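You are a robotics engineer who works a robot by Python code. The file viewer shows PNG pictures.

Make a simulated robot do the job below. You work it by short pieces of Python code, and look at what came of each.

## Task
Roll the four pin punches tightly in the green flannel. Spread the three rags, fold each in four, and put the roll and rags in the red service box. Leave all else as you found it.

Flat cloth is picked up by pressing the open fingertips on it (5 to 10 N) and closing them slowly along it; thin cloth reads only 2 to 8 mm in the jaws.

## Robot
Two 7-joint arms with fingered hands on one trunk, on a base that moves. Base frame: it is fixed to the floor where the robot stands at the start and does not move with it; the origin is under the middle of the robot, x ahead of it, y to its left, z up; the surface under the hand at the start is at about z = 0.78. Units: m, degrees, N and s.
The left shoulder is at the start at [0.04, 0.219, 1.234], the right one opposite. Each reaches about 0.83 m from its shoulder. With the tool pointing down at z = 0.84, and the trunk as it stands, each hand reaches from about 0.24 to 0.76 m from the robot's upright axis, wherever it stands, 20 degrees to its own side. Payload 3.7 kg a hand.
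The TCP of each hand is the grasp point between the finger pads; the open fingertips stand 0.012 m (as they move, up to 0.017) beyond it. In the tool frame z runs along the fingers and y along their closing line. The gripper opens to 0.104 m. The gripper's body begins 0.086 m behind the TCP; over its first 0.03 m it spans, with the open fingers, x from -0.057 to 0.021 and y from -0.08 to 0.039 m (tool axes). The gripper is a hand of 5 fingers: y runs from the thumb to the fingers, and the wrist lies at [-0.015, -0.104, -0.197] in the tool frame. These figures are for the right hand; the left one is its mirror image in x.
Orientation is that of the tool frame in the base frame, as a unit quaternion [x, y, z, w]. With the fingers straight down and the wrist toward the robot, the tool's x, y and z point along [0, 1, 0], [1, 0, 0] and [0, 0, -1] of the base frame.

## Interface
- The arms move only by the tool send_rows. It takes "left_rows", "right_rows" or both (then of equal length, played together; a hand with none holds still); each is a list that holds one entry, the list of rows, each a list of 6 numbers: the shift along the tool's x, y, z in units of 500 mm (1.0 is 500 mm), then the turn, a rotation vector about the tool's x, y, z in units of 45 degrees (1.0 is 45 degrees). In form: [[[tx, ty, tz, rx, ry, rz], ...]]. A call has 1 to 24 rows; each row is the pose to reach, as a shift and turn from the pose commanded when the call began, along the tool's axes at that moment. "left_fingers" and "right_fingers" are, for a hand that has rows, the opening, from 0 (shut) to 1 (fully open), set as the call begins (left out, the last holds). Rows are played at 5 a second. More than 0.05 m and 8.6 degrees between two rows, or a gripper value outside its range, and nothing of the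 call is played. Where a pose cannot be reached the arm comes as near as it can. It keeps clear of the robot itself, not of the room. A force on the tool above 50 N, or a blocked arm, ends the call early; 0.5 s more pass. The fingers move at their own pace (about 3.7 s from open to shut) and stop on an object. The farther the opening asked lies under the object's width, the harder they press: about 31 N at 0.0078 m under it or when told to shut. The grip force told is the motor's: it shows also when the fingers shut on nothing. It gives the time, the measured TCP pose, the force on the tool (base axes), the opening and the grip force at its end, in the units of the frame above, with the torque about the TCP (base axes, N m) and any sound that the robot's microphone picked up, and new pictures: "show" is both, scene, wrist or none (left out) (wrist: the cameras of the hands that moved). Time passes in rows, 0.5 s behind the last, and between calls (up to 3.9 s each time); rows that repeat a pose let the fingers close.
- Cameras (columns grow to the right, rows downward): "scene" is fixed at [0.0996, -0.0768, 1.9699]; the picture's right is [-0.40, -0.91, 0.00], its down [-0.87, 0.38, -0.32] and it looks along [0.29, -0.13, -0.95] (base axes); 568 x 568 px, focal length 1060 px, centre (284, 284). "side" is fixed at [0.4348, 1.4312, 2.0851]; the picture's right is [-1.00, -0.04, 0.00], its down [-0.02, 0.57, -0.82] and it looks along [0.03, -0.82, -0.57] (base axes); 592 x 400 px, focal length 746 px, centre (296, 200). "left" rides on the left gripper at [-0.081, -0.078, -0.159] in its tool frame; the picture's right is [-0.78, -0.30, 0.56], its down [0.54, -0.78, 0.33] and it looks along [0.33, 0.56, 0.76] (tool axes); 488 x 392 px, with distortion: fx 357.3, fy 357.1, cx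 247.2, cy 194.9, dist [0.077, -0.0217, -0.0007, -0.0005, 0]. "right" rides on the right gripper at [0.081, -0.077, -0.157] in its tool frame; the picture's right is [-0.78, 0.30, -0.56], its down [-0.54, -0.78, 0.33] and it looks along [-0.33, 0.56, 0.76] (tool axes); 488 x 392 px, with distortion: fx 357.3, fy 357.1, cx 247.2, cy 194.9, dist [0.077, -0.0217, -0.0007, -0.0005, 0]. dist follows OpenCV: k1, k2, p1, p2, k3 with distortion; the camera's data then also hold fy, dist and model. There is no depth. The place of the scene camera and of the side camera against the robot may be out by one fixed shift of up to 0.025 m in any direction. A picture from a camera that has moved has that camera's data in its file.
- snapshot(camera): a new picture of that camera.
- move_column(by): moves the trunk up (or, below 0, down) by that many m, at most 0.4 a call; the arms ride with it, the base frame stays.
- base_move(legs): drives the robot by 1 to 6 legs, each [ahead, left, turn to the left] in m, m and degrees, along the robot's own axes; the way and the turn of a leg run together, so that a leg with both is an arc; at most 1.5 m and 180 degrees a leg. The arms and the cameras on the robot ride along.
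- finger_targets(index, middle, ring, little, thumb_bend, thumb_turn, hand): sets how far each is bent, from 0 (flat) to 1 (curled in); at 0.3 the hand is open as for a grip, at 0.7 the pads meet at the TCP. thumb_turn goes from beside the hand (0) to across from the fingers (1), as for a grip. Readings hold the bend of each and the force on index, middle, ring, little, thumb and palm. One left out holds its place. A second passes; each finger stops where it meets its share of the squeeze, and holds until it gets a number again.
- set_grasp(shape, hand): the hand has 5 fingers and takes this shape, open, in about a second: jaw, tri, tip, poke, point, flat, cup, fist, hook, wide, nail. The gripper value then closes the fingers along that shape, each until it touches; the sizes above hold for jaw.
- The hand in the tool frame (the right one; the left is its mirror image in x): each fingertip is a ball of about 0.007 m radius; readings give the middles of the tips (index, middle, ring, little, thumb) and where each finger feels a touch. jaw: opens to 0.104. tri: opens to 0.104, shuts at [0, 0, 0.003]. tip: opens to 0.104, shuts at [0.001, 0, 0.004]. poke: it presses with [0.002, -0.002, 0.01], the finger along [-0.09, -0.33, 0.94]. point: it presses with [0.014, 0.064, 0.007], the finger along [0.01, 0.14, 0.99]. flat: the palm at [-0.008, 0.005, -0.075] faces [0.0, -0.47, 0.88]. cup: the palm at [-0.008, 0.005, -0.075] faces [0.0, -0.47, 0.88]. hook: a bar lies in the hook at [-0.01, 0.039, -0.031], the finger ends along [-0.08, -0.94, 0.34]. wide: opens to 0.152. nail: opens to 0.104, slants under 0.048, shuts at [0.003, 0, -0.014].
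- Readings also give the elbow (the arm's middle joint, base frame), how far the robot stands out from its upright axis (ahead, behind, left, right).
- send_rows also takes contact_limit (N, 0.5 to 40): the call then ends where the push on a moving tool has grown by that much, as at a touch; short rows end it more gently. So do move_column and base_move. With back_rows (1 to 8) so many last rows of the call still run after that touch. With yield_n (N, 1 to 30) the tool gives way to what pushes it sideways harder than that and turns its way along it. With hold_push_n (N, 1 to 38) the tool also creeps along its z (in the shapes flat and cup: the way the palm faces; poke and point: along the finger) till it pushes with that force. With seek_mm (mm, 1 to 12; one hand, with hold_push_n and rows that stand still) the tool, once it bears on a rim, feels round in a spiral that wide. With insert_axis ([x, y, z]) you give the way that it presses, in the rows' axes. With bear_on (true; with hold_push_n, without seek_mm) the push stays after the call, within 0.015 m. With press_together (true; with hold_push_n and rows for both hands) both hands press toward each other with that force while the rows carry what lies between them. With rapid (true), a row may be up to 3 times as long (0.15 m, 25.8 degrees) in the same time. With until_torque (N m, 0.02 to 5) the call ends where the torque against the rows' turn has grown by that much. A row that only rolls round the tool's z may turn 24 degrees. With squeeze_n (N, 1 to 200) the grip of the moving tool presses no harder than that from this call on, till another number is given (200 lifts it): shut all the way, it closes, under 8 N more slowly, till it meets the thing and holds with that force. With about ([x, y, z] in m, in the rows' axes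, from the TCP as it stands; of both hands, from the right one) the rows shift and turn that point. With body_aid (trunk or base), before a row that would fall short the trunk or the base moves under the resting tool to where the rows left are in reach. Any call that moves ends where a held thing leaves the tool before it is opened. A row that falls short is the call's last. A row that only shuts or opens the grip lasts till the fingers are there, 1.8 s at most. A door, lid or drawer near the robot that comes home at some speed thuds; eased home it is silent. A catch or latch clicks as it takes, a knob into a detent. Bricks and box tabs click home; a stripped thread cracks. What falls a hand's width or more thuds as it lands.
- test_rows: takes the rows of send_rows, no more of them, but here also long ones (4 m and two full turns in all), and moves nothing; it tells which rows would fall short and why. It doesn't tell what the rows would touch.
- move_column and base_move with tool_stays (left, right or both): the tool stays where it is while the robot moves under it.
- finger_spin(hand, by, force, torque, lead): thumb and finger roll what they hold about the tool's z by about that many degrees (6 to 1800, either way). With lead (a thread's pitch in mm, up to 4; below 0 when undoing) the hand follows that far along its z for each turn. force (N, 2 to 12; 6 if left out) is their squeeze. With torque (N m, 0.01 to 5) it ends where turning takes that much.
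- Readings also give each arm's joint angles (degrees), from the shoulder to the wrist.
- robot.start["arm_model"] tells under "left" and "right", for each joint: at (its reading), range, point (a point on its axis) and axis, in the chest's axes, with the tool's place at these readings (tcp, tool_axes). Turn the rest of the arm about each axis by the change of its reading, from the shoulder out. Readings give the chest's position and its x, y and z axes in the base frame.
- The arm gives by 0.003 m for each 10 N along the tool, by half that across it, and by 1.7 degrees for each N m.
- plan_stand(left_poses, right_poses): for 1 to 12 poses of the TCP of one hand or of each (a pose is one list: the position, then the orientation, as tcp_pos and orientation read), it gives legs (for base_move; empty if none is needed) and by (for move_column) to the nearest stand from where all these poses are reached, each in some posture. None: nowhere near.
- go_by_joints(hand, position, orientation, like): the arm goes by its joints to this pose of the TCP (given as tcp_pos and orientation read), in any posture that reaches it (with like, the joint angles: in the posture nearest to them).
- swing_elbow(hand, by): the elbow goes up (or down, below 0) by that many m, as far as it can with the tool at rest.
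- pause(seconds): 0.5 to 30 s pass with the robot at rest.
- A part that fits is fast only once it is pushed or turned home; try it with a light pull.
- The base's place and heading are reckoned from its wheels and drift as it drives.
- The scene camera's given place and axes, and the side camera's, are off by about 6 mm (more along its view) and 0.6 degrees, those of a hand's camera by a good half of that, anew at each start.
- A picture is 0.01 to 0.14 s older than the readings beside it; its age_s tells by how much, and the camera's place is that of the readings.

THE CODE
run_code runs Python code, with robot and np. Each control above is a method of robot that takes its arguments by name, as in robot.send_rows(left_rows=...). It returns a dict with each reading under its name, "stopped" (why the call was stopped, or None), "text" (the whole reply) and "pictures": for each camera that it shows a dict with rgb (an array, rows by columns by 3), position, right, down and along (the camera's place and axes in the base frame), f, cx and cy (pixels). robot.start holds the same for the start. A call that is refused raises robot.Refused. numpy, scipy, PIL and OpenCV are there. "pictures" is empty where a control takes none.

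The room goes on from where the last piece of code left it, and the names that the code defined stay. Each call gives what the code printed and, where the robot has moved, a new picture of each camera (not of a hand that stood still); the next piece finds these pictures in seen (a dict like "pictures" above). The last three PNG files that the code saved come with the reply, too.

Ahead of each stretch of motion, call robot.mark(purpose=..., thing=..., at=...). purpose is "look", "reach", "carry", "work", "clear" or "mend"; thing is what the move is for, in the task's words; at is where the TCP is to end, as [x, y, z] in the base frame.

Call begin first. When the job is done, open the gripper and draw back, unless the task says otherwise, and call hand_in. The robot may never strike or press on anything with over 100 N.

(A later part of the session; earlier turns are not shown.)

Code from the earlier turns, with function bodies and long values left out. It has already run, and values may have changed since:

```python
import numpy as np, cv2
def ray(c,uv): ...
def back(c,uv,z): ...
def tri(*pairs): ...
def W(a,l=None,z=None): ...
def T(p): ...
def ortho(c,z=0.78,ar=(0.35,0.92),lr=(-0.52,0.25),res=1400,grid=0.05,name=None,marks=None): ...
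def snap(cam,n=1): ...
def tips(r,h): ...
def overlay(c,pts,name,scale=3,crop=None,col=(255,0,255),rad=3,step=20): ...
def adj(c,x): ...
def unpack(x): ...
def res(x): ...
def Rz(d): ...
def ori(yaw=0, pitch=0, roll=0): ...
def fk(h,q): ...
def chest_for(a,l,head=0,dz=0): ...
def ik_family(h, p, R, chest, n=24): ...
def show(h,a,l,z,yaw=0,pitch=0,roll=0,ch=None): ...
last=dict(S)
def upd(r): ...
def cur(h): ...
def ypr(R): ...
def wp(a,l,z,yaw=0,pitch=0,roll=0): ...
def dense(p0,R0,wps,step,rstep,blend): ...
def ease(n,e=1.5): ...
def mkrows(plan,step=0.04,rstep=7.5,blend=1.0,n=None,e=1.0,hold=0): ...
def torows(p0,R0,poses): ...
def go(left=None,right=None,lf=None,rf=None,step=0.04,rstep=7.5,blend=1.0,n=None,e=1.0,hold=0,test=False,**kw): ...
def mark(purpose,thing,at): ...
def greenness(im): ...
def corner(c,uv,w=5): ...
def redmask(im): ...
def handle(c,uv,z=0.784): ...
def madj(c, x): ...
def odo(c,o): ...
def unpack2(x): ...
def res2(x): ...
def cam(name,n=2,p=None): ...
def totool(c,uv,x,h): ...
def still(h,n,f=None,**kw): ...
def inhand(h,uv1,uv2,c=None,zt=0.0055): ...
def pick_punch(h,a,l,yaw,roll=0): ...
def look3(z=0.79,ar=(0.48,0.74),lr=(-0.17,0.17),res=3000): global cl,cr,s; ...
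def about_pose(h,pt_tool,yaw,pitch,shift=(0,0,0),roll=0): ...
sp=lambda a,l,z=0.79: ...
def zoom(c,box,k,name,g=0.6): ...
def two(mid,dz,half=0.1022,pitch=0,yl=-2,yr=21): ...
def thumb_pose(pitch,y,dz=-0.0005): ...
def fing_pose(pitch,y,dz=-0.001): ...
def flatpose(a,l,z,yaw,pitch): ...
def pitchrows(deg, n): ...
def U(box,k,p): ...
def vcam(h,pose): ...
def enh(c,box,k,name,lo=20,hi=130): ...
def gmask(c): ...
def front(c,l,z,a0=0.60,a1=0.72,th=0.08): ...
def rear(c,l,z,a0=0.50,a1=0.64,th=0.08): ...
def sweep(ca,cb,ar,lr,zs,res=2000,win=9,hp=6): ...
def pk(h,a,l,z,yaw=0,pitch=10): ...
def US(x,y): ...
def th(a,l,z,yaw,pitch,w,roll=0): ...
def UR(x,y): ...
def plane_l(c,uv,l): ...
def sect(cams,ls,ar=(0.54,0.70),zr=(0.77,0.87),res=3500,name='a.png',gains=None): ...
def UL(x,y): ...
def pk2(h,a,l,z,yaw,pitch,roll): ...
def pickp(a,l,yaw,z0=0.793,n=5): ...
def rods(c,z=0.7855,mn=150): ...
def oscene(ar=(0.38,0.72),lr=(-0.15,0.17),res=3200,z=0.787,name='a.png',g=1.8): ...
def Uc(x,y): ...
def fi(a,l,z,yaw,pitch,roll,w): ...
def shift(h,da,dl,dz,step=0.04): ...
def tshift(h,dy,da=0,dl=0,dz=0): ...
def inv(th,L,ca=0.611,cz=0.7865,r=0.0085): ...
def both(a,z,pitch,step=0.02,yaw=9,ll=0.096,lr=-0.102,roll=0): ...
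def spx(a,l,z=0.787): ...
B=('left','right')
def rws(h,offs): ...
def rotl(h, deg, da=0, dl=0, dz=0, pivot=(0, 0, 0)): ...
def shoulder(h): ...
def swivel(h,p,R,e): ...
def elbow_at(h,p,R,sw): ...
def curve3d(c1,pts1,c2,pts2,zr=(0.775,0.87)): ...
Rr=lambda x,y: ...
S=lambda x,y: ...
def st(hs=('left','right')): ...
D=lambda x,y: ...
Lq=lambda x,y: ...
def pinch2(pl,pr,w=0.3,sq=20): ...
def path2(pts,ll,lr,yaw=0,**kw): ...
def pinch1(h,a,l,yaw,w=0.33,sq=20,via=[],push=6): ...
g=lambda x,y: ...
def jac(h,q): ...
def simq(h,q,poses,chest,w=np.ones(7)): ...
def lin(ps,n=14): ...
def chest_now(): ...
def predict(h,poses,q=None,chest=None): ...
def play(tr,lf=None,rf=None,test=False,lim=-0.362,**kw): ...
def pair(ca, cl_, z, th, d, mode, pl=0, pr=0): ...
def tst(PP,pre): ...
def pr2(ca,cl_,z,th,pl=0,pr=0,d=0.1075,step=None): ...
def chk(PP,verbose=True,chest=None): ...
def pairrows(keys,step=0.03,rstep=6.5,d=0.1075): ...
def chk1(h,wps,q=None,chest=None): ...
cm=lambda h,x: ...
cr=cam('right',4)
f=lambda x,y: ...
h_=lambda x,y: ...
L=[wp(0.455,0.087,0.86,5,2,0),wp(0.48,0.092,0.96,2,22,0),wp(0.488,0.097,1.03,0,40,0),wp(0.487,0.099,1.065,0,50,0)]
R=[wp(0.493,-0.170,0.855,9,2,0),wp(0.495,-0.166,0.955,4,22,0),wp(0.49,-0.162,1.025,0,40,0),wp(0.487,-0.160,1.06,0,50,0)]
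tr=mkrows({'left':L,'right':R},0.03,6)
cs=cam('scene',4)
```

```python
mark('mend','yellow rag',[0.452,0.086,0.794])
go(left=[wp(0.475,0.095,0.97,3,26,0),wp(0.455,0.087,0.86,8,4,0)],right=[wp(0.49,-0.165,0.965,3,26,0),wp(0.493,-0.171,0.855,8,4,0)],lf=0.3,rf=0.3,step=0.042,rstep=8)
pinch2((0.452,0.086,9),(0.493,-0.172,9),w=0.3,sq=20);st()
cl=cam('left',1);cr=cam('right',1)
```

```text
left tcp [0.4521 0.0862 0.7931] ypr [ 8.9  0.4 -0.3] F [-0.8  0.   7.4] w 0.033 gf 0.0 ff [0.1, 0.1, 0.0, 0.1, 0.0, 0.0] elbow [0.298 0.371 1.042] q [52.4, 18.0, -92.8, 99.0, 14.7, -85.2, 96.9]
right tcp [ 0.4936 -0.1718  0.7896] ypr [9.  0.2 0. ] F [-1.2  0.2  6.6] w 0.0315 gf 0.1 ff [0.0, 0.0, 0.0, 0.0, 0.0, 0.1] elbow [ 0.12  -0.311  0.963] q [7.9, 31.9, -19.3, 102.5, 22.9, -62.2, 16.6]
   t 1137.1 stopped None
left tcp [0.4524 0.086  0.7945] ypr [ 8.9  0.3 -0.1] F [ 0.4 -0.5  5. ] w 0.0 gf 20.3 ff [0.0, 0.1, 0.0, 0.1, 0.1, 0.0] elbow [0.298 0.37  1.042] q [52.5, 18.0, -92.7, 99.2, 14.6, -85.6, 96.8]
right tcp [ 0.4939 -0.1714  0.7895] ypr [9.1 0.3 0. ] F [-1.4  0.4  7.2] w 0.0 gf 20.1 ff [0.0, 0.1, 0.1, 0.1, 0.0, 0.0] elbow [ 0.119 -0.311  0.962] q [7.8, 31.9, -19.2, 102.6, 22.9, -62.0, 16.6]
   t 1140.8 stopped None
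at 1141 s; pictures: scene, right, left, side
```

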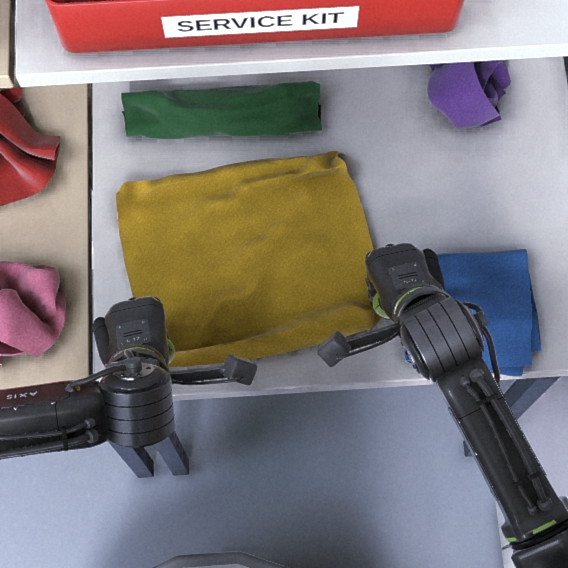

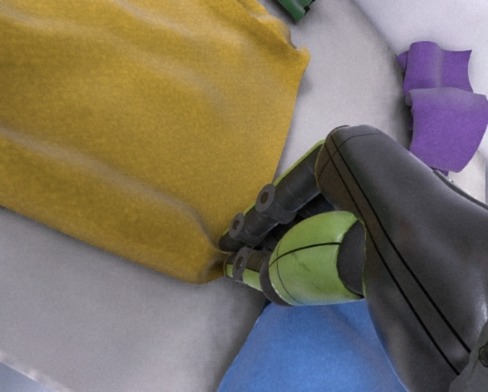

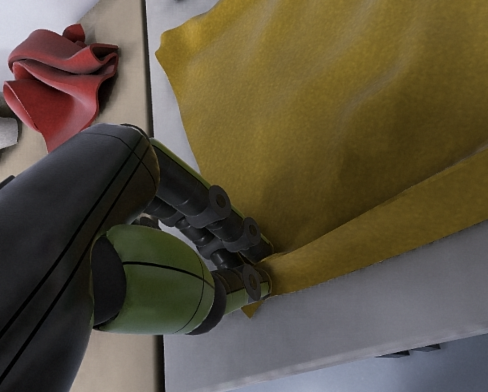

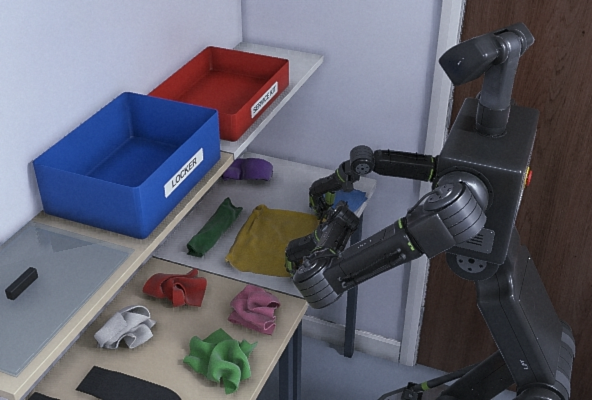

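```python
mark('work','yellow rag',[0.487,0.099,1.07])
L=[wp(0.457,0.087,0.86,6,2,0),wp(0.48,0.092,0.96,2,22,0),wp(0.488,0.096,1.03,0,40,0),wp(0.489,0.098,1.075,0,52,0)]
R=[wp(0.493,-0.169,0.855,8,2,0),wp(0.495,-0.165,0.955,4,22,0),wp(0.49,-0.161,1.025,0,40,0),wp(0.489,-0.159,1.07,0,52,0)]
tr=mkrows({'left':L,'right':R},0.028,6)
play(tr);st()
cd=cam('side',1);enh(cd,(230,110,380,290),5,'a.png',0,140)
```

```text
left tcp [0.4896 0.0974 1.0723] ypr [ 0.3 51.5 -0.2] F [ 0.5  0.2 -0.6] w 0.0 gf 19.6 ff [0.0, 0.1, 0.0, 0.0, 0.1, 0.0] elbow [0.339 0.397 1.136] q [72.5, 22.7, -100.3, 129.1, -21.0, -107.6, 93.4]
right tcp [ 0.4893 -0.1598  1.0669] ypr [-0.2 51.8 -0. ] F [-0.1  0.1  0.5] w 0.0 gf 20.3 ff [0.0, 0.0, 0.0, 0.0, 0.0, 0.0] elbow [ 0.053 -0.283  0.941] q [-6.0, 25.1, -4.7, 141.3, -10.2, -47.7, 31.6]
   t 1144.4 stopped None
at 1145 s; pictures: scene, right, left, side, a.png
```

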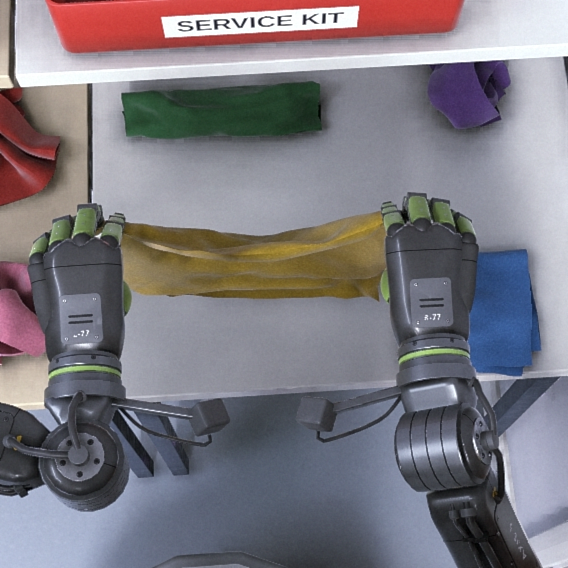

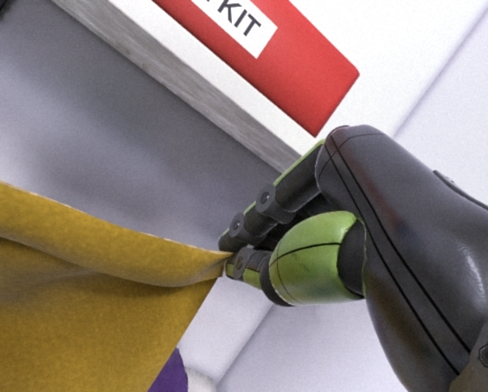

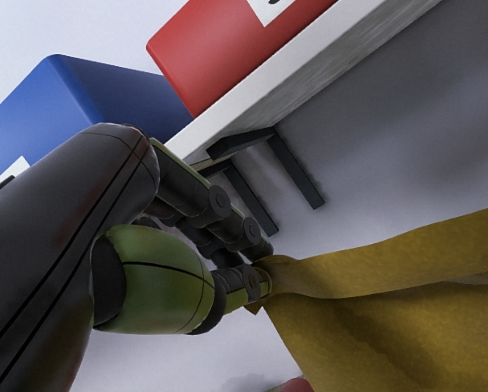

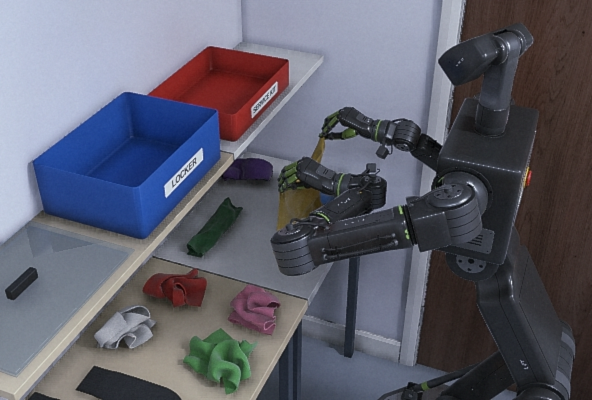

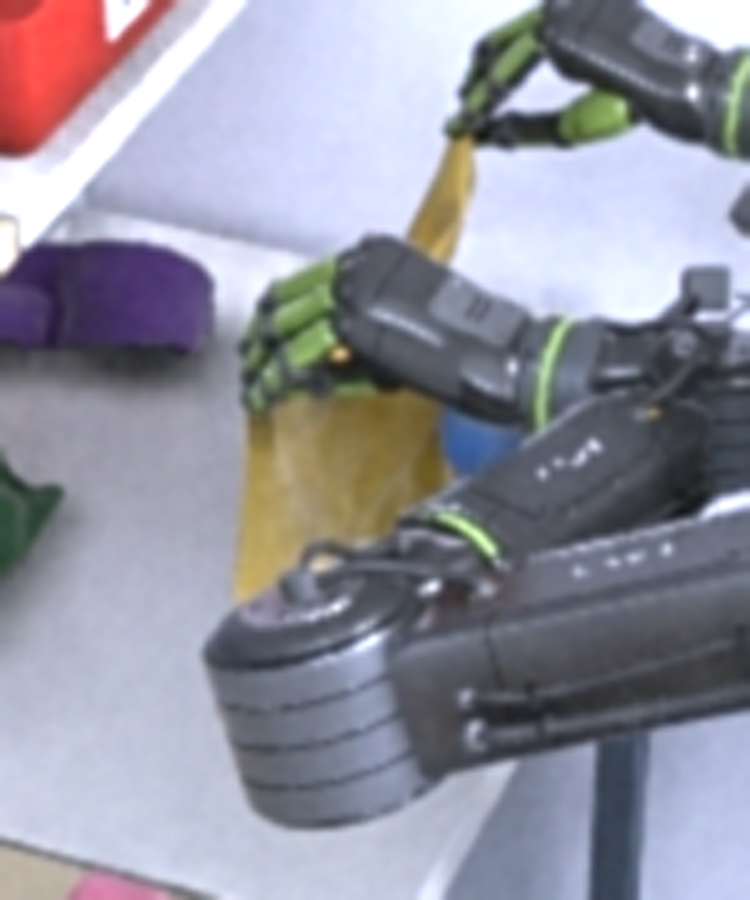

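```python
mark('work','yellow rag',[0.665,0.102,0.805])
upd(robot.base_move(legs=[[-0.105,0,0]]))
ll,lr=0.102,-0.158
path2([(0.366,0.95,36),(0.366,0.83,24)],ll,lr,step=0.035);st()
path2([(0.42,0.806,20),(0.49,0.803,14)],ll,lr,step=0.025)
upd(robot.base_move(legs=[[0.105,0,0]]))
path2([(0.66,0.80,-6)],ll,lr,step=0.025);st()
cs=cam('scene',2)
oscene((0.36,0.76),(-0.25,0.17),2200,0.782,'b.png',1.5)
```

```text
left tcp [0.3675 0.1009 0.8357] ypr [-0.  24.   0.2] F [ 0.3 -0.1  0.2] w 0.0 gf 20.0 ff [0.0, 0.0, 0.0, 0.0, 0.1, 0.0] elbow [0.194 0.397 1.058] q [55.8, 23.2, -104.9, 108.5, -11.1, -86.7, 104.1]
right tcp [ 0.366  -0.1576  0.8297] ypr [-0.1 24.   0.1] F [-0.2  0.2  0.7] w 0.0 gf 20.2 ff [0.0, 0.0, 0.1, 0.1, 0.0, 0.0] elbow [-0.086 -0.273  0.939] q [-12.5, 23.0, -11.6, 117.9, -8.0, -43.5, 31.5]
   t 1150.0 stopped None
left tcp [0.6598 0.1016 0.8058] ypr [-0.1 -6.1  0.1] F [-0.2 -0.4  0.7] w 0.0 gf 19.8 ff [0.0, 0.0, 0.0, 0.0, 0.1, 0.0] elbow [0.352 0.284 1.111] q [68.4, 2.0, -92.5, 41.3, 51.6, -50.4, 53.8]
right tcp [ 0.6596 -0.1579  0.8001] ypr [ 0.2 -5.7  0.2] F [-0.3  0.4  0.3] w 0.0 gf 19.9 ff [0.1, 0.0, 0.0, 0.0, 0.1, 0.0] elbow [ 0.282 -0.221  1.011] q [41.7, 14.8, -22.9, 57.0, 19.7, -62.4, 12.2]
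   t 1156.4 stopped None
at 1156 s; pictures: scene, right, left, side, b.png
```

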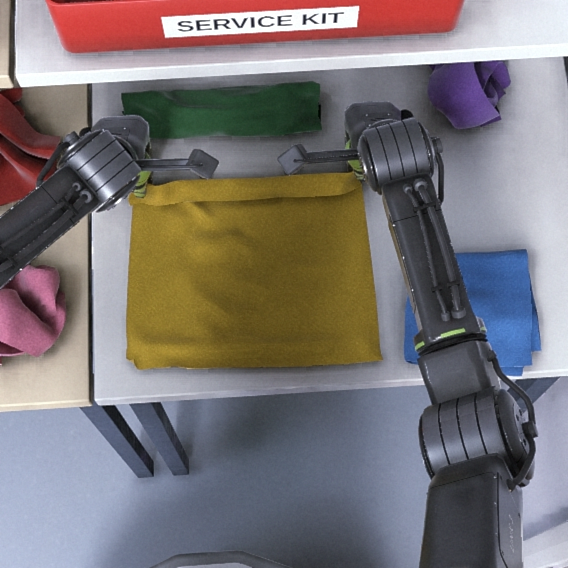

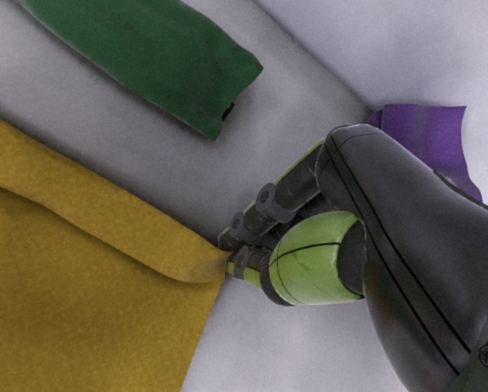

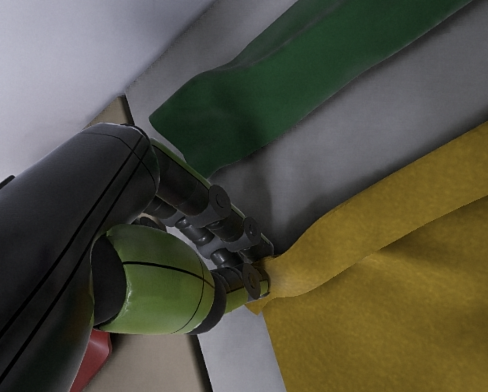

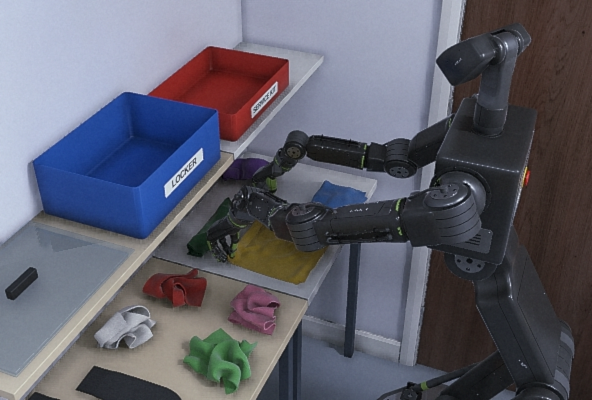

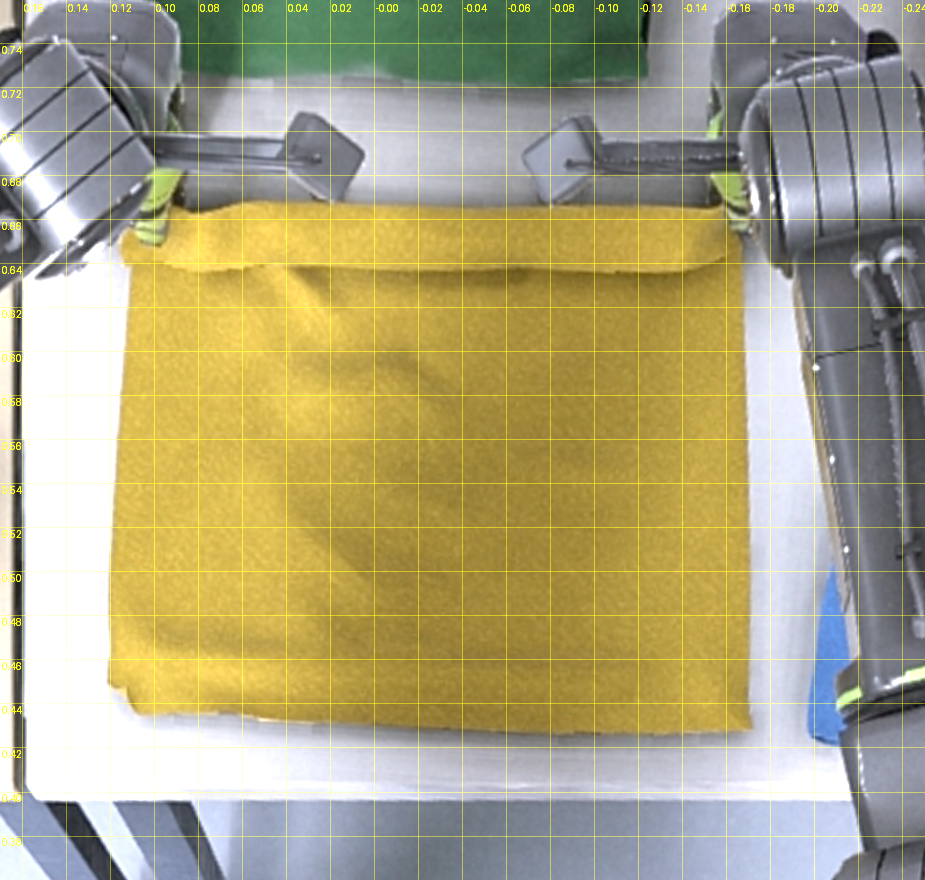

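```python
mark('clear','yellow rag',[0.60,0.15,0.87])
still(B,6,0.5)
cs=cam('scene',1);oscene((0.56,0.76),(-0.25,0.17),2200,0.782,'a.png',1.5)
go(left=[wp(0.685,0.100,0.81,0,0,0)+(0.014,),wp(0.70,0.102,0.825,0,10,0)+(0.014,),wp(0.695,0.112,0.86,0,12,0)+(0.025,),wp(0.64,0.15,0.875,0,6,0),wp(0.575,0.16,0.875,0,4,0)],
   right=[wp(0.685,-0.156,0.805,0,0,0)+(0.014,),wp(0.70,-0.158,0.82,0,10,0)+(0.014,),wp(0.695,-0.168,0.855,0,12,0)+(0.025,),wp(0.64,-0.205,0.87,0,6,0),wp(0.575,-0.215,0.87,0,4,0)],lf=0.3,rf=0.3,step=0.035,test='q')
cl=cam('left',1);cr=cam('right',1)
```

```text
left elbow l min 0.275 max 0.428 zmax 1.143 wrist l min 0.116 q end [ 73.  29. -98.  94.  32. -64.  83.] margin [ 96.  23.  49.  36. 113.  51.  89.]
right elbow l min -0.306 max -0.216 zmax 1.013 wrist l min -0.230 q end [ 22.  31. -15.  97.  24. -70.  18.] margin [ 88.  37. 124.  47. 140.  45. 154.]
at 1159 s; pictures: scene, right, left, side, a.png
```

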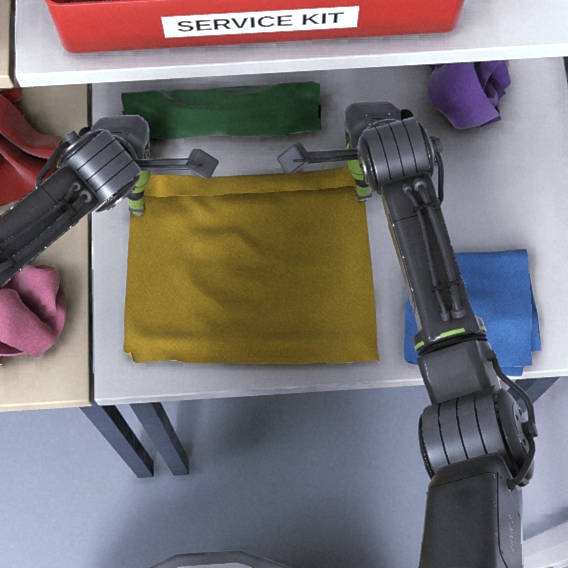

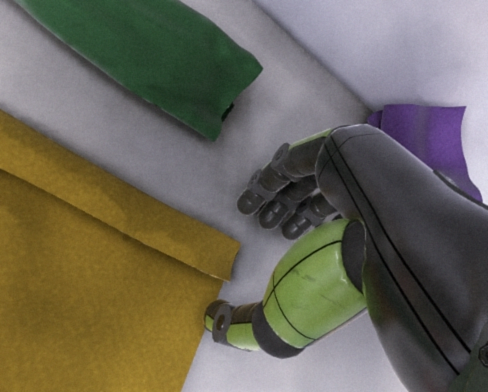

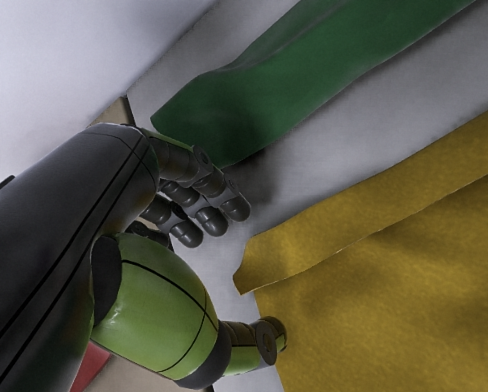

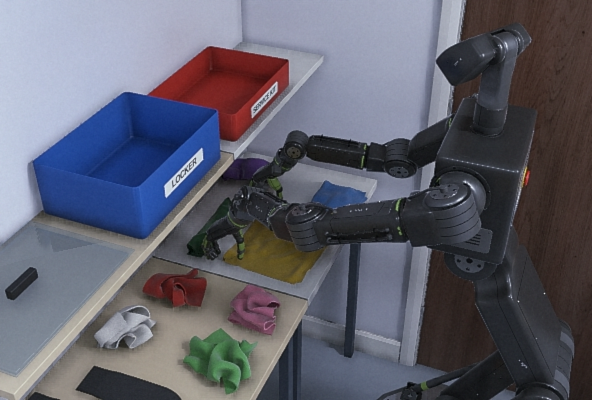

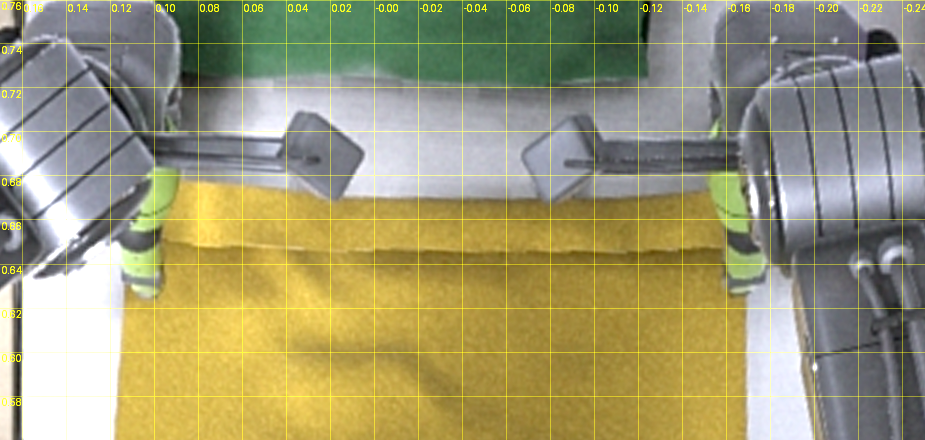

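```python
cs=cam('scene',4);cl=cam('left',3);cr=cam('right',3)
enh(cr,(100,170,280,350),5,'a.png',0,230);enh(cl,(210,170,390,370),5,'b.png',0,170);enh(cs,(120,160,380,225),4,'c.png',0,190)
print(T(np.array(tips(last,'left')).T).T.round(3),T(np.array(tips(last,'right')).T).T.round(3))
print(curve3d(cl,[(270,283),(310,264),(345,248),(400,219)],cs,[(146,194),(180,195.5),(215,195),(250,193.5),(300,191),(345,187)],(0.775,0.82)).round(3))
print(curve3d(cr,[(200,268),(150,247),(100,220),(40,188)],cs,[(146,194),(180,195.5),(215,195),(250,193.5),(300,191),(345,187),(360,185)],(0.775,0.82)).round(3))
```

```text
[[0.694 0.095 0.799]
 [0.693 0.113 0.798]
 [0.694 0.128 0.803]
 [0.697 0.143 0.815]
 [0.627 0.101 0.807]] [[ 0.693 -0.152  0.792]
 [ 0.693 -0.168  0.793]
 [ 0.693 -0.186  0.798]
 [ 0.697 -0.2    0.808]
 [ 0.626 -0.158  0.801]]
[[0.645 0.092 0.805 2.626]
 [0.649 0.076 0.786 0.01 ]
 [0.648 0.056 0.782 0.026]
 [0.649 0.027 0.776 0.037]]
[[ 0.648 -0.149  0.777  0.074]
 [ 0.642 -0.115  0.789  0.135]
 [ 0.643 -0.088  0.786  0.052]
 [ 0.643 -0.059  0.787  0.126]]
at 1159 s; pictures: a.png, b.png, c.png
```

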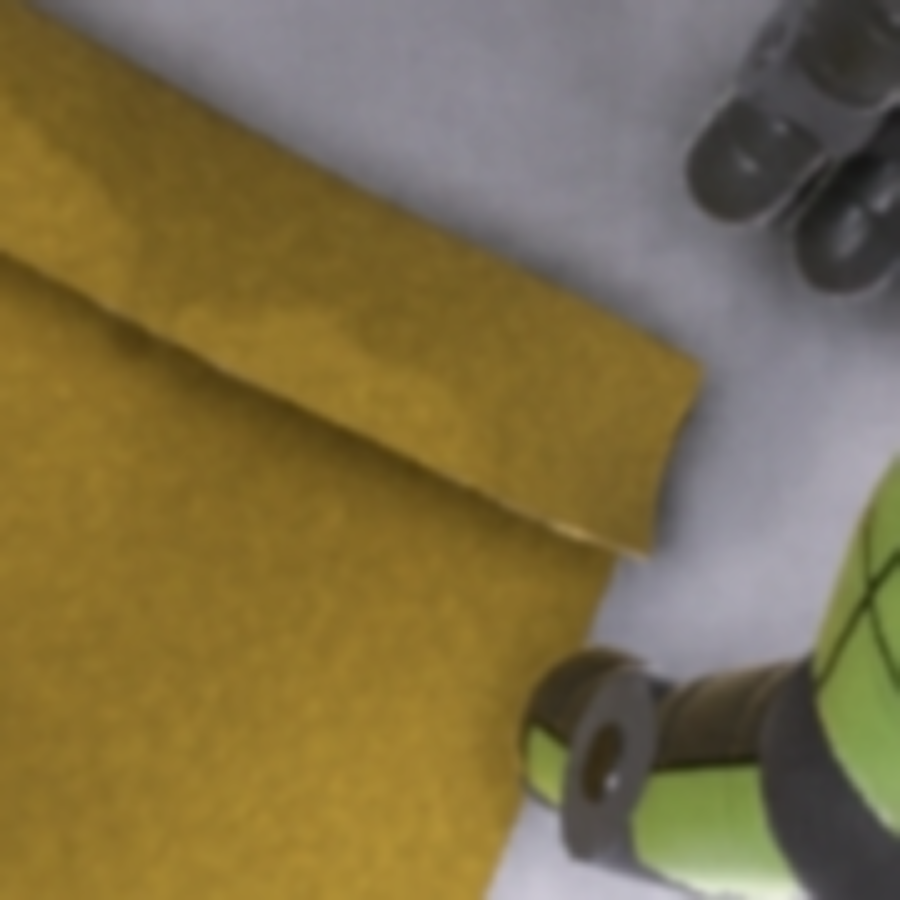

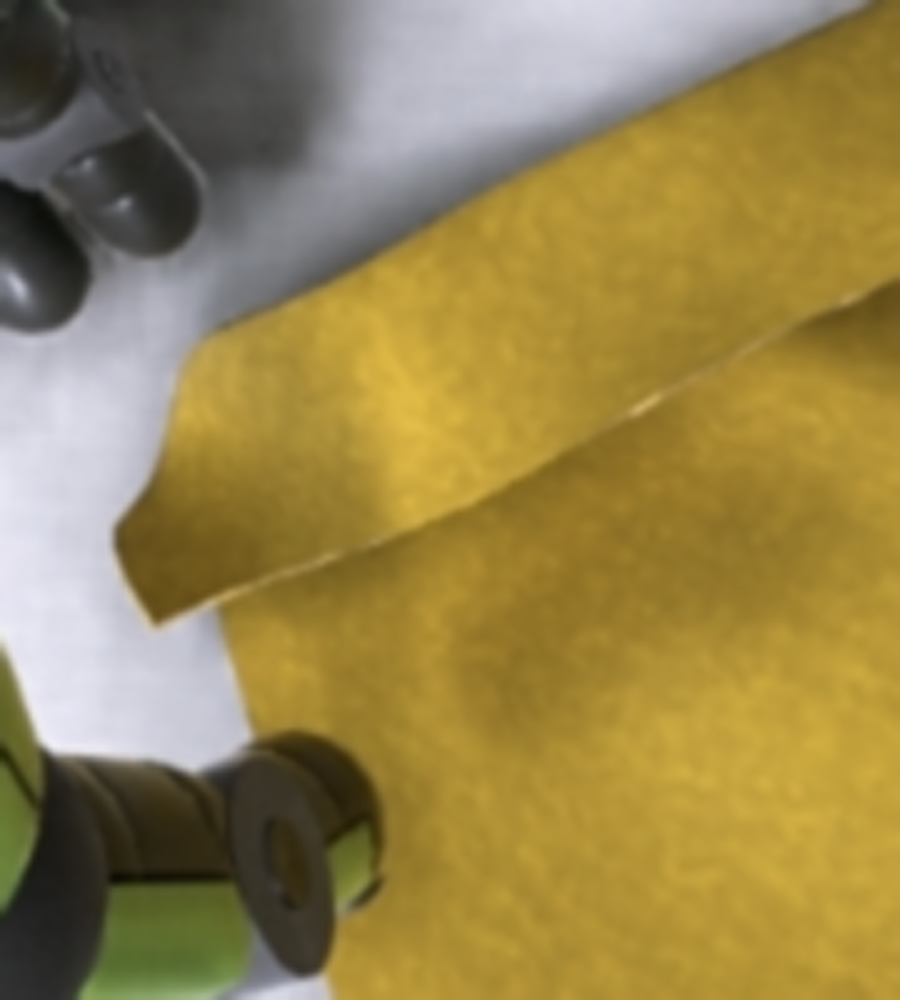

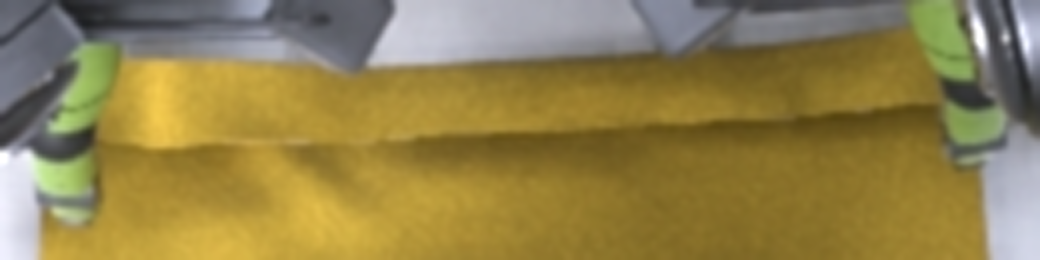

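```python
mark('work','yellow rag',[0.695,0.098,0.835])
def both(pts,ll,lr,**kw):
    return go(left=[wp(p[0],ll,p[1]+0.0045,0,p[2],0)+tuple(p[3:]) for p in pts],right=[wp(p[0],lr,p[1],0,p[2],0)+tuple(p[3:]) for p in pts],**kw)
both([(0.648,0.806,12),(0.644,0.799,18)],0.098,-0.154,lf=0.25,rf=0.25,step=0.012,rstep=5)
both([(0.672,0.7985,18),(0.688,0.808,18),(0.696,0.832,16)],0.098,-0.154,step=0.009);st()
cs=cam('scene',2);oscene((0.38,0.76),(-0.25,0.17),2200,0.782,'a.png',1.5)
```

```text
left tcp [0.6964 0.0972 0.8363] ypr [-0.1 16.   0.2] F [ 0.2 -0.2  0.4] w 0.026 gf 0.0 ff [0.0, 0.0, 0.1, 0.0, 0.0, 0.1] elbow [0.351 0.309 1.11 ] q [68.5, 6.6, -98.9, 54.0, 19.5, -46.2, 84.9]
right tcp [ 0.6958 -0.1545  0.8323] ypr [-0.3 16.3  0.2] F [-0.2  0.2  0.4] w 0.026 gf 0.1 ff [0.0, 0.0, 0.0, 0.0, 0.0, 0.1] elbow [ 0.25  -0.228  0.985] q [33.8, 16.0, -21.2, 67.5, 9.2, -43.8, 19.5]
   t 1163.5 stopped None
at 1163 s; pictures: scene, right, left, side, a.png
```

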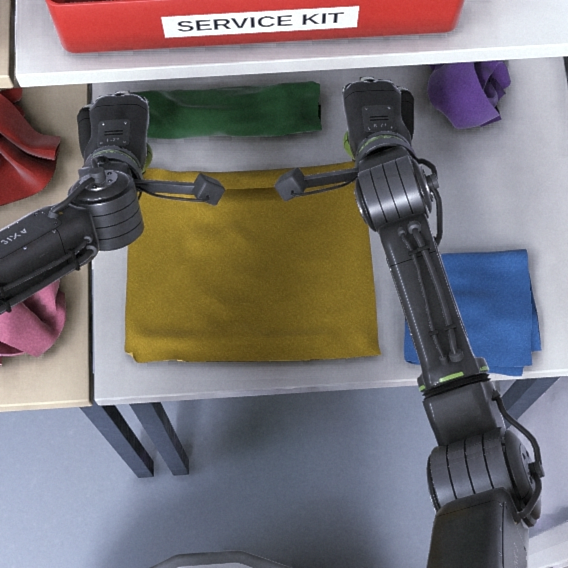

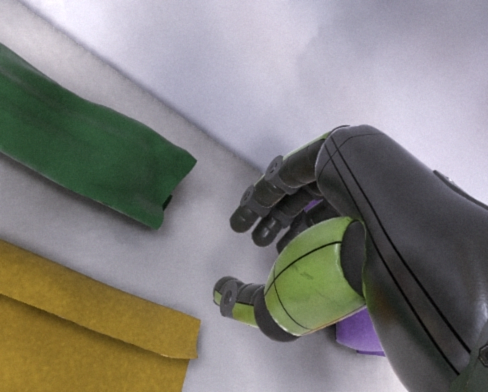

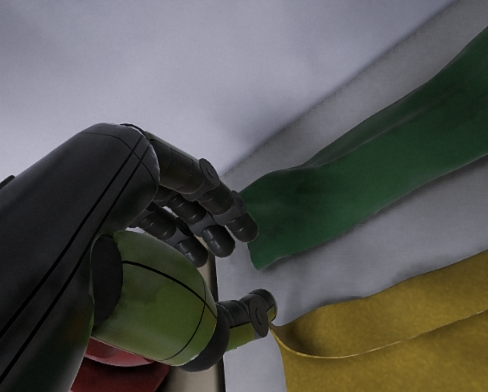

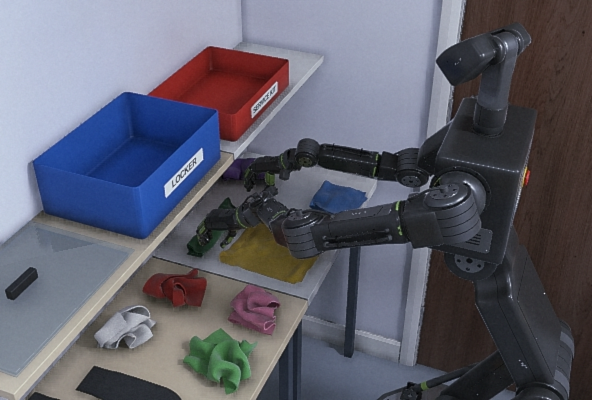

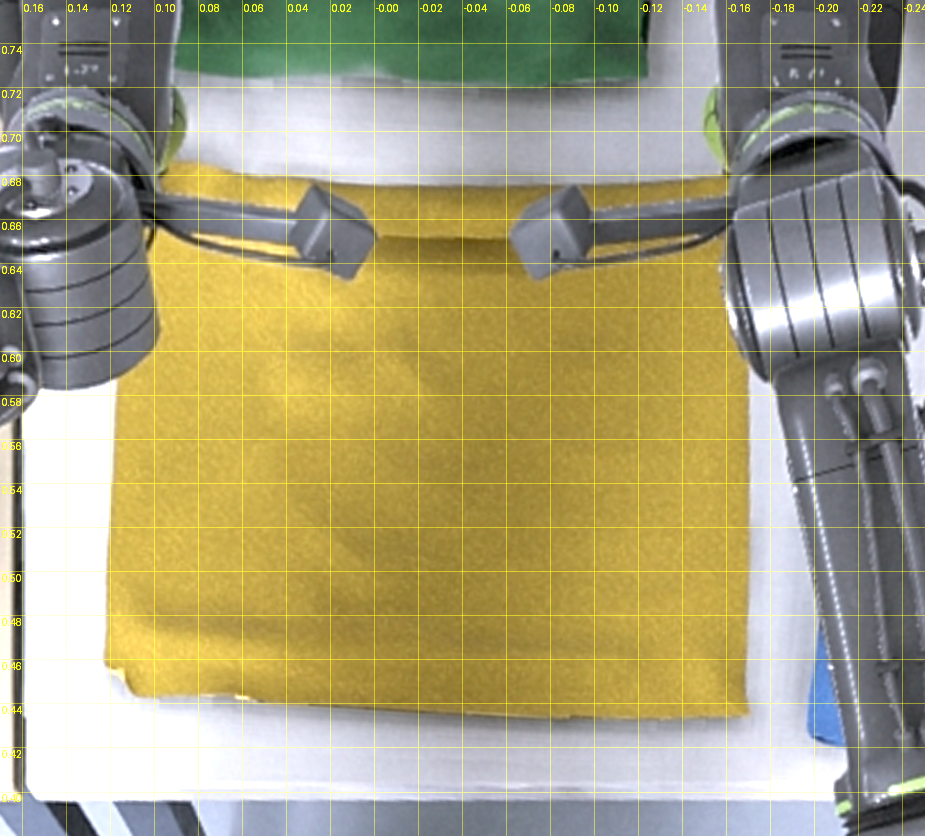

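```python
mark('mend','yellow rag',[0.603,0.10,0.794])
go(left=[wp(0.66,0.10,0.855,0,8,0)],right=[wp(0.66,-0.152,0.85,0,8,0)],lf=0.3,rf=0.3,step=0.04)
pinch2((0.604,0.100,0),(0.602,-0.151,0),w=0.3,sq=20)
both([(0.59,0.825,-6),(0.572,0.853,-16)],0.099,-0.150,step=0.018);st()
cs=cam('scene',2);cd=cam('side',2);oscene((0.38,0.76),(-0.25,0.17),2200,0.782,'a.png',1.5)
```

```text
left tcp [0.605  0.0999 0.7935] ypr [ 0.1  0.1 -0.2] F [-0.3 -0.4  5.7] w 0.0317 gf 0.0 ff [0.1, 0.0, 0.0, 0.0, 0.1, 0.0] elbow [0.345 0.339 1.105] q [67.6, 12.0, -100.4, 67.3, 34.7, -54.5, 79.5]
right tcp [ 0.6026 -0.1506  0.7887] ypr [-0.1  0.2  0.1] F [-1.4 -0.1  6. ] w 0.0317 gf 0.0 ff [0.1, 0.1, 0.0, 0.0, 0.0, 0.0] elbow [ 0.214 -0.247  0.967] q [26.5, 19.6, -22.8, 79.0, 14.7, -62.0, 20.4]
   t 1167.5 stopped None
left tcp [0.5717 0.099  0.8541] ypr [ -0.1 -16.   -0.1] F [ 0.  -0.6  0.6] w 0.0 gf 20.2 ff [0.1, 0.0, 0.0, 0.1, 0.0, 0.1] elbow [0.358 0.348 1.145] q [74.6, 13.6, -95.2, 71.0, 58.9, -66.7, 64.7]
right tcp [ 0.5721 -0.1507  0.8496] ypr [  0.3 -16.2   0.1] F [-0.1  0.4  0.6] w 0.0 gf 20.2 ff [0.1, 0.1, 0.0, 0.1, 0.1, 0.0] elbow [ 0.252 -0.249  0.995] q [35.4, 20.1, -22.2, 81.7, 23.7, -88.4, 17.9]
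   t 1173.1 stopped None
at 1173 s; pictures: scene, right, left, side, a.png
```

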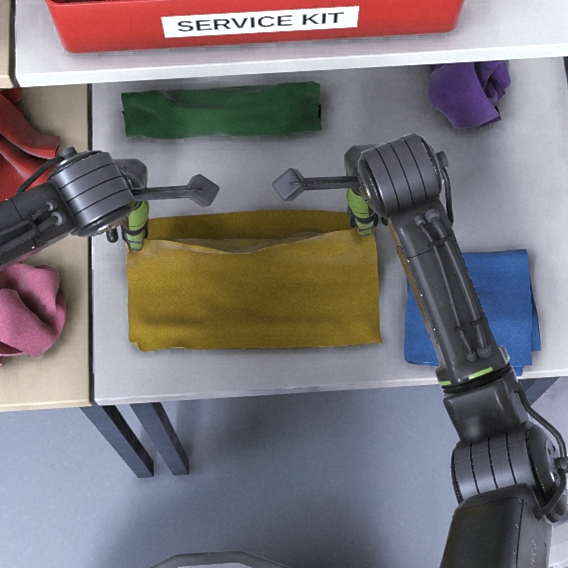

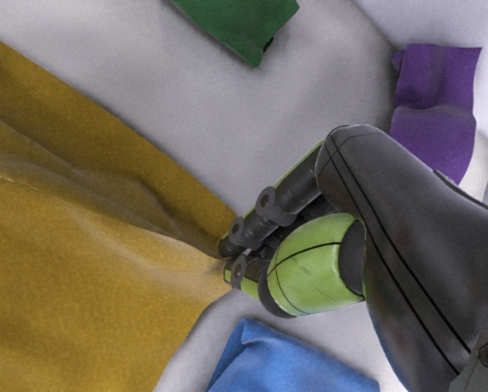

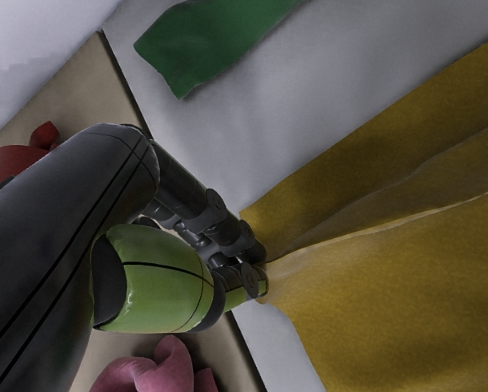

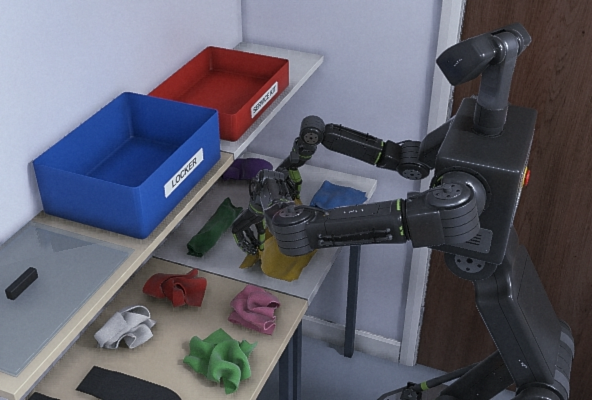

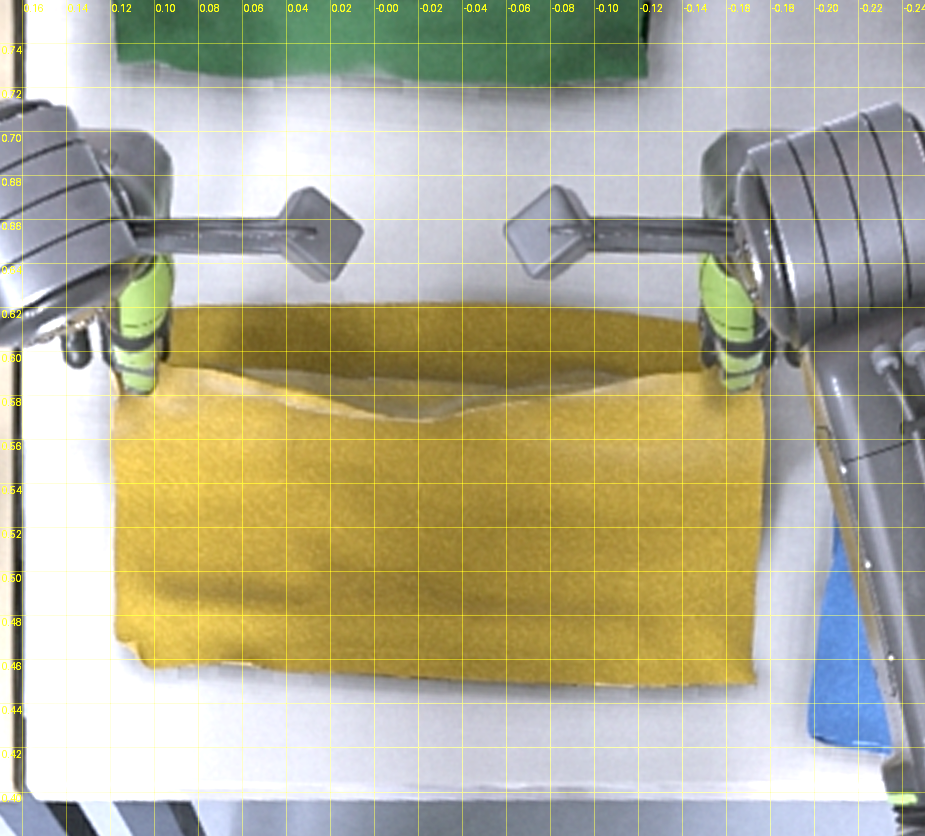

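```python
mark('work','yellow rag',[0.592,0.10,0.802])
both([(0.566,0.825,-6),(0.563,0.80,0),(0.592,0.797,0)],0.100,-0.151,step=0.014)
mark('clear','yellow rag',[0.56,0.15,0.865])
still(B,4,0.32)
go(left=[wp(0.592,0.104,0.835,0,0,0)+(0.018,),wp(0.575,0.135,0.865,0,2,0),wp(0.56,0.155,0.865,0,2,0)],right=[wp(0.592,-0.155,0.83,0,0,0)+(0.018,),wp(0.575,-0.185,0.86,0,2,0),wp(0.56,-0.21,0.86,0,2,0)],lf=0.3,rf=0.3,step=0.035);st()
cs=cam('scene',3);oscene((0.38,0.76),(-0.25,0.17),2200,0.782,'a.png',1.5)
```

```text
left tcp [0.5596 0.1553 0.8652] ypr [-0.1  2.1  0.2] F [ 0.  -0.3  0.4] w 0.0302 gf 0.1 ff [0.1, 0.0, 0.1, 0.0, 0.0, 0.0] elbow [0.331 0.426 1.147] q [74.2, 28.5, -100.5, 95.5, 32.8, -64.9, 84.8]
right tcp [ 0.5595 -0.2097  0.8605] ypr [-0.1  2.1 -0. ] F [-0.7  0.2  0.3] w 0.032 gf 0.1 ff [0.0, 0.1, 0.0, 0.0, 0.0, 0.1] elbow [ 0.175 -0.305  0.975] q [19.5, 30.5, -14.8, 99.1, 22.8, -71.8, 19.1]
   t 1178.6 stopped None
at 1179 s; pictures: scene, right, left, side, a.png
```

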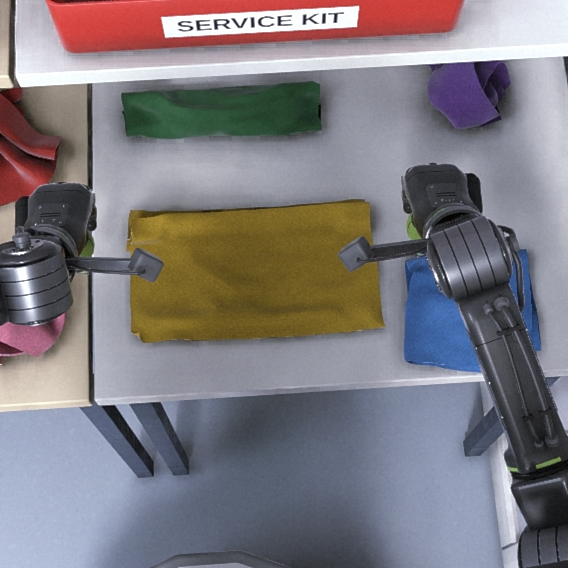

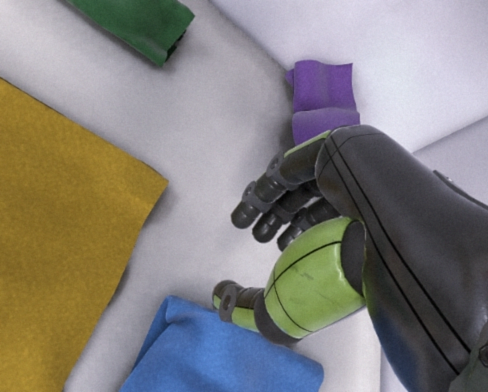

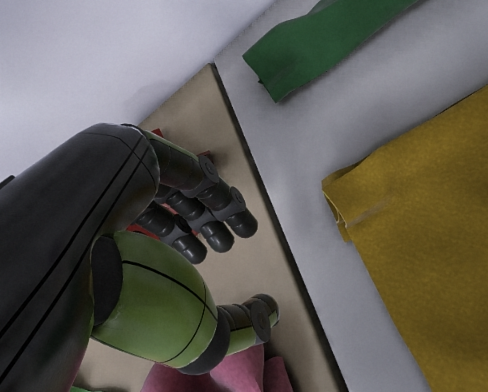

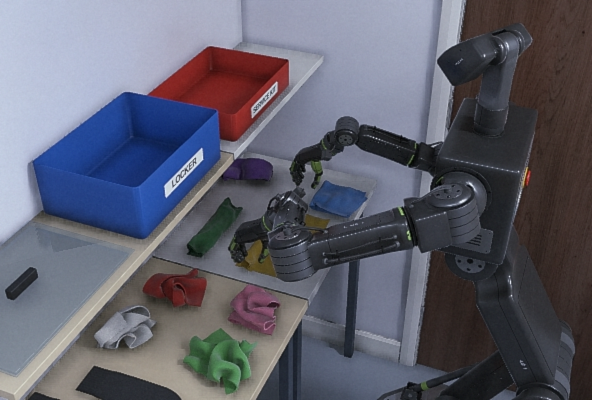

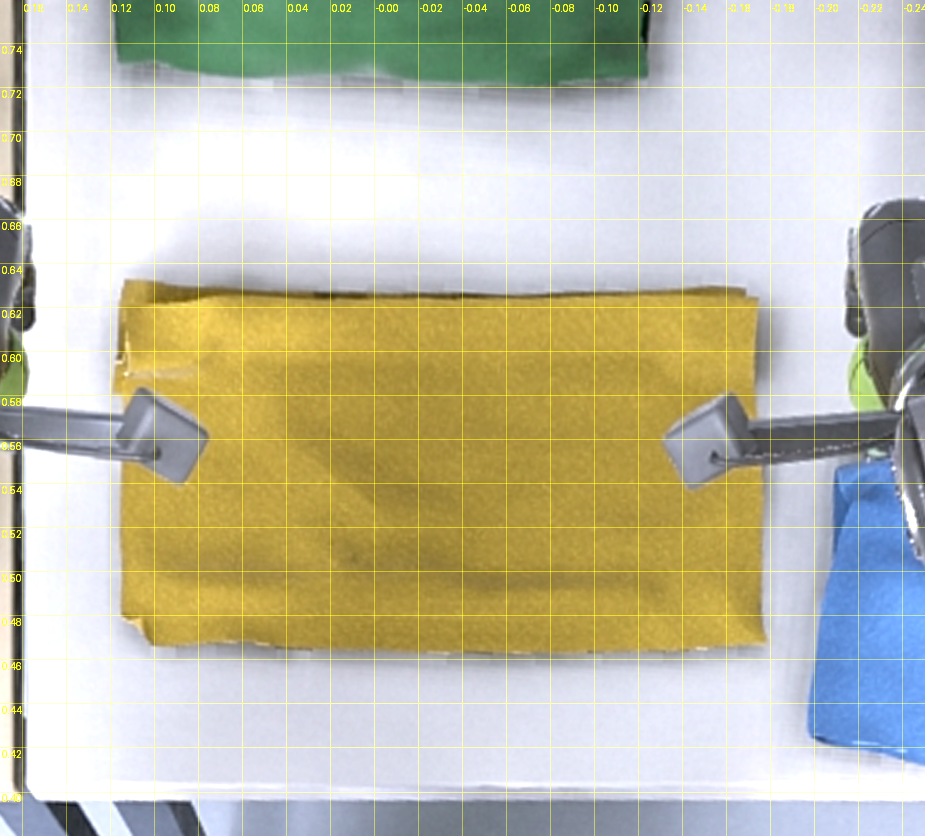

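```python
mark('mend','yellow rag',[0.675,0.075,0.796])
go(left=[wp(0.59,0.10,0.84,0,0,0),wp(0.60,0.077,0.802,0,0,0)+(0.015,)],right=[wp(0.59,-0.16,0.835,0,0,0),wp(0.60,-0.135,0.797,0,0,0)+(0.015,)],lf=0.12,rf=0.12,step=0.035)
still(B,4,0.12,hold_push_n=3.5);st()
zl,zr=T(cur('left')[0])[2],T(cur('right')[0])[2]
go(left=[wp(0.674,0.077,zl,0,4,0)],right=[wp(0.674,-0.135,zr,0,4,0)],lf=0.12,rf=0.12,step=0.016,hold_push_n=3.5);st()
mark('reach','yellow rag',[0.566,0.10,0.84])
go(left=[wp(0.672,0.08,0.83,0,4,0)+(0.02,),wp(0.62,0.12,0.855,0,2,0),wp(0.57,0.14,0.855,0,0,0)],right=[wp(0.672,-0.138,0.825,0,4,0)+(0.02,),wp(0.62,-0.18,0.85,0,2,0),wp(0.57,-0.20,0.85,0,0,0)],lf=0.3,rf=0.3,step=0.035)
cs=cam('scene',3);oscene((0.38,0.76),(-0.25,0.17),2200,0.782,'a.png',1.5)
```

```text
left tcp [0.5998 0.0765 0.7974] ypr [ 0.1 -0.2 -0. ] F [-0.  -0.2  0.9] w 0.0122 gf 0.2 ff [0.1, 0.1, 0.0, 0.0, 0.0, 0.0] elbow [0.348 0.323 1.106] q [67.6, 9.1, -100.2, 66.8, 34.5, -56.8, 80.6]
right tcp [ 0.6006 -0.135   0.7913] ypr [-0.1  0.1 -0.3] F [-0.4  0.2  0.5] w 0.0133 gf 0.0 ff [0.1, 0.0, 0.0, 0.1, 0.0, 0.0] elbow [ 0.215 -0.238  0.965] q [26.3, 18.0, -23.4, 80.3, 12.4, -63.7, 21.7]
   t 1181.6 stopped None
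left tcp [0.6747 0.0767 0.7967] ypr [ 0.   3.9 -0. ] F [-0.6 -0.5  1.9] w 0.012 gf 0.1 ff [0.0, 0.1, 0.0, 0.0, 0.0, 0.1] elbow [0.347 0.267 1.101] q [66.6, -1.0, -97.2, 40.2, 38.1, -44.0, 68.4]
right tcp [ 0.6743 -0.1342  0.7913] ypr [-0.   3.9  0.2] F [-1.3  0.3  4. ] w 0.0107 gf 0.1 ff [0.1, 0.0, 0.0, 0.0, 0.0, 0.0] elbow [ 0.267 -0.211  0.994] q [37.6, 13.1, -23.8, 59.4, 13.0, -51.6, 17.5]
   t 1183.3 stopped None
at 1185 s; pictures: scene, right, left, side, a.png
```

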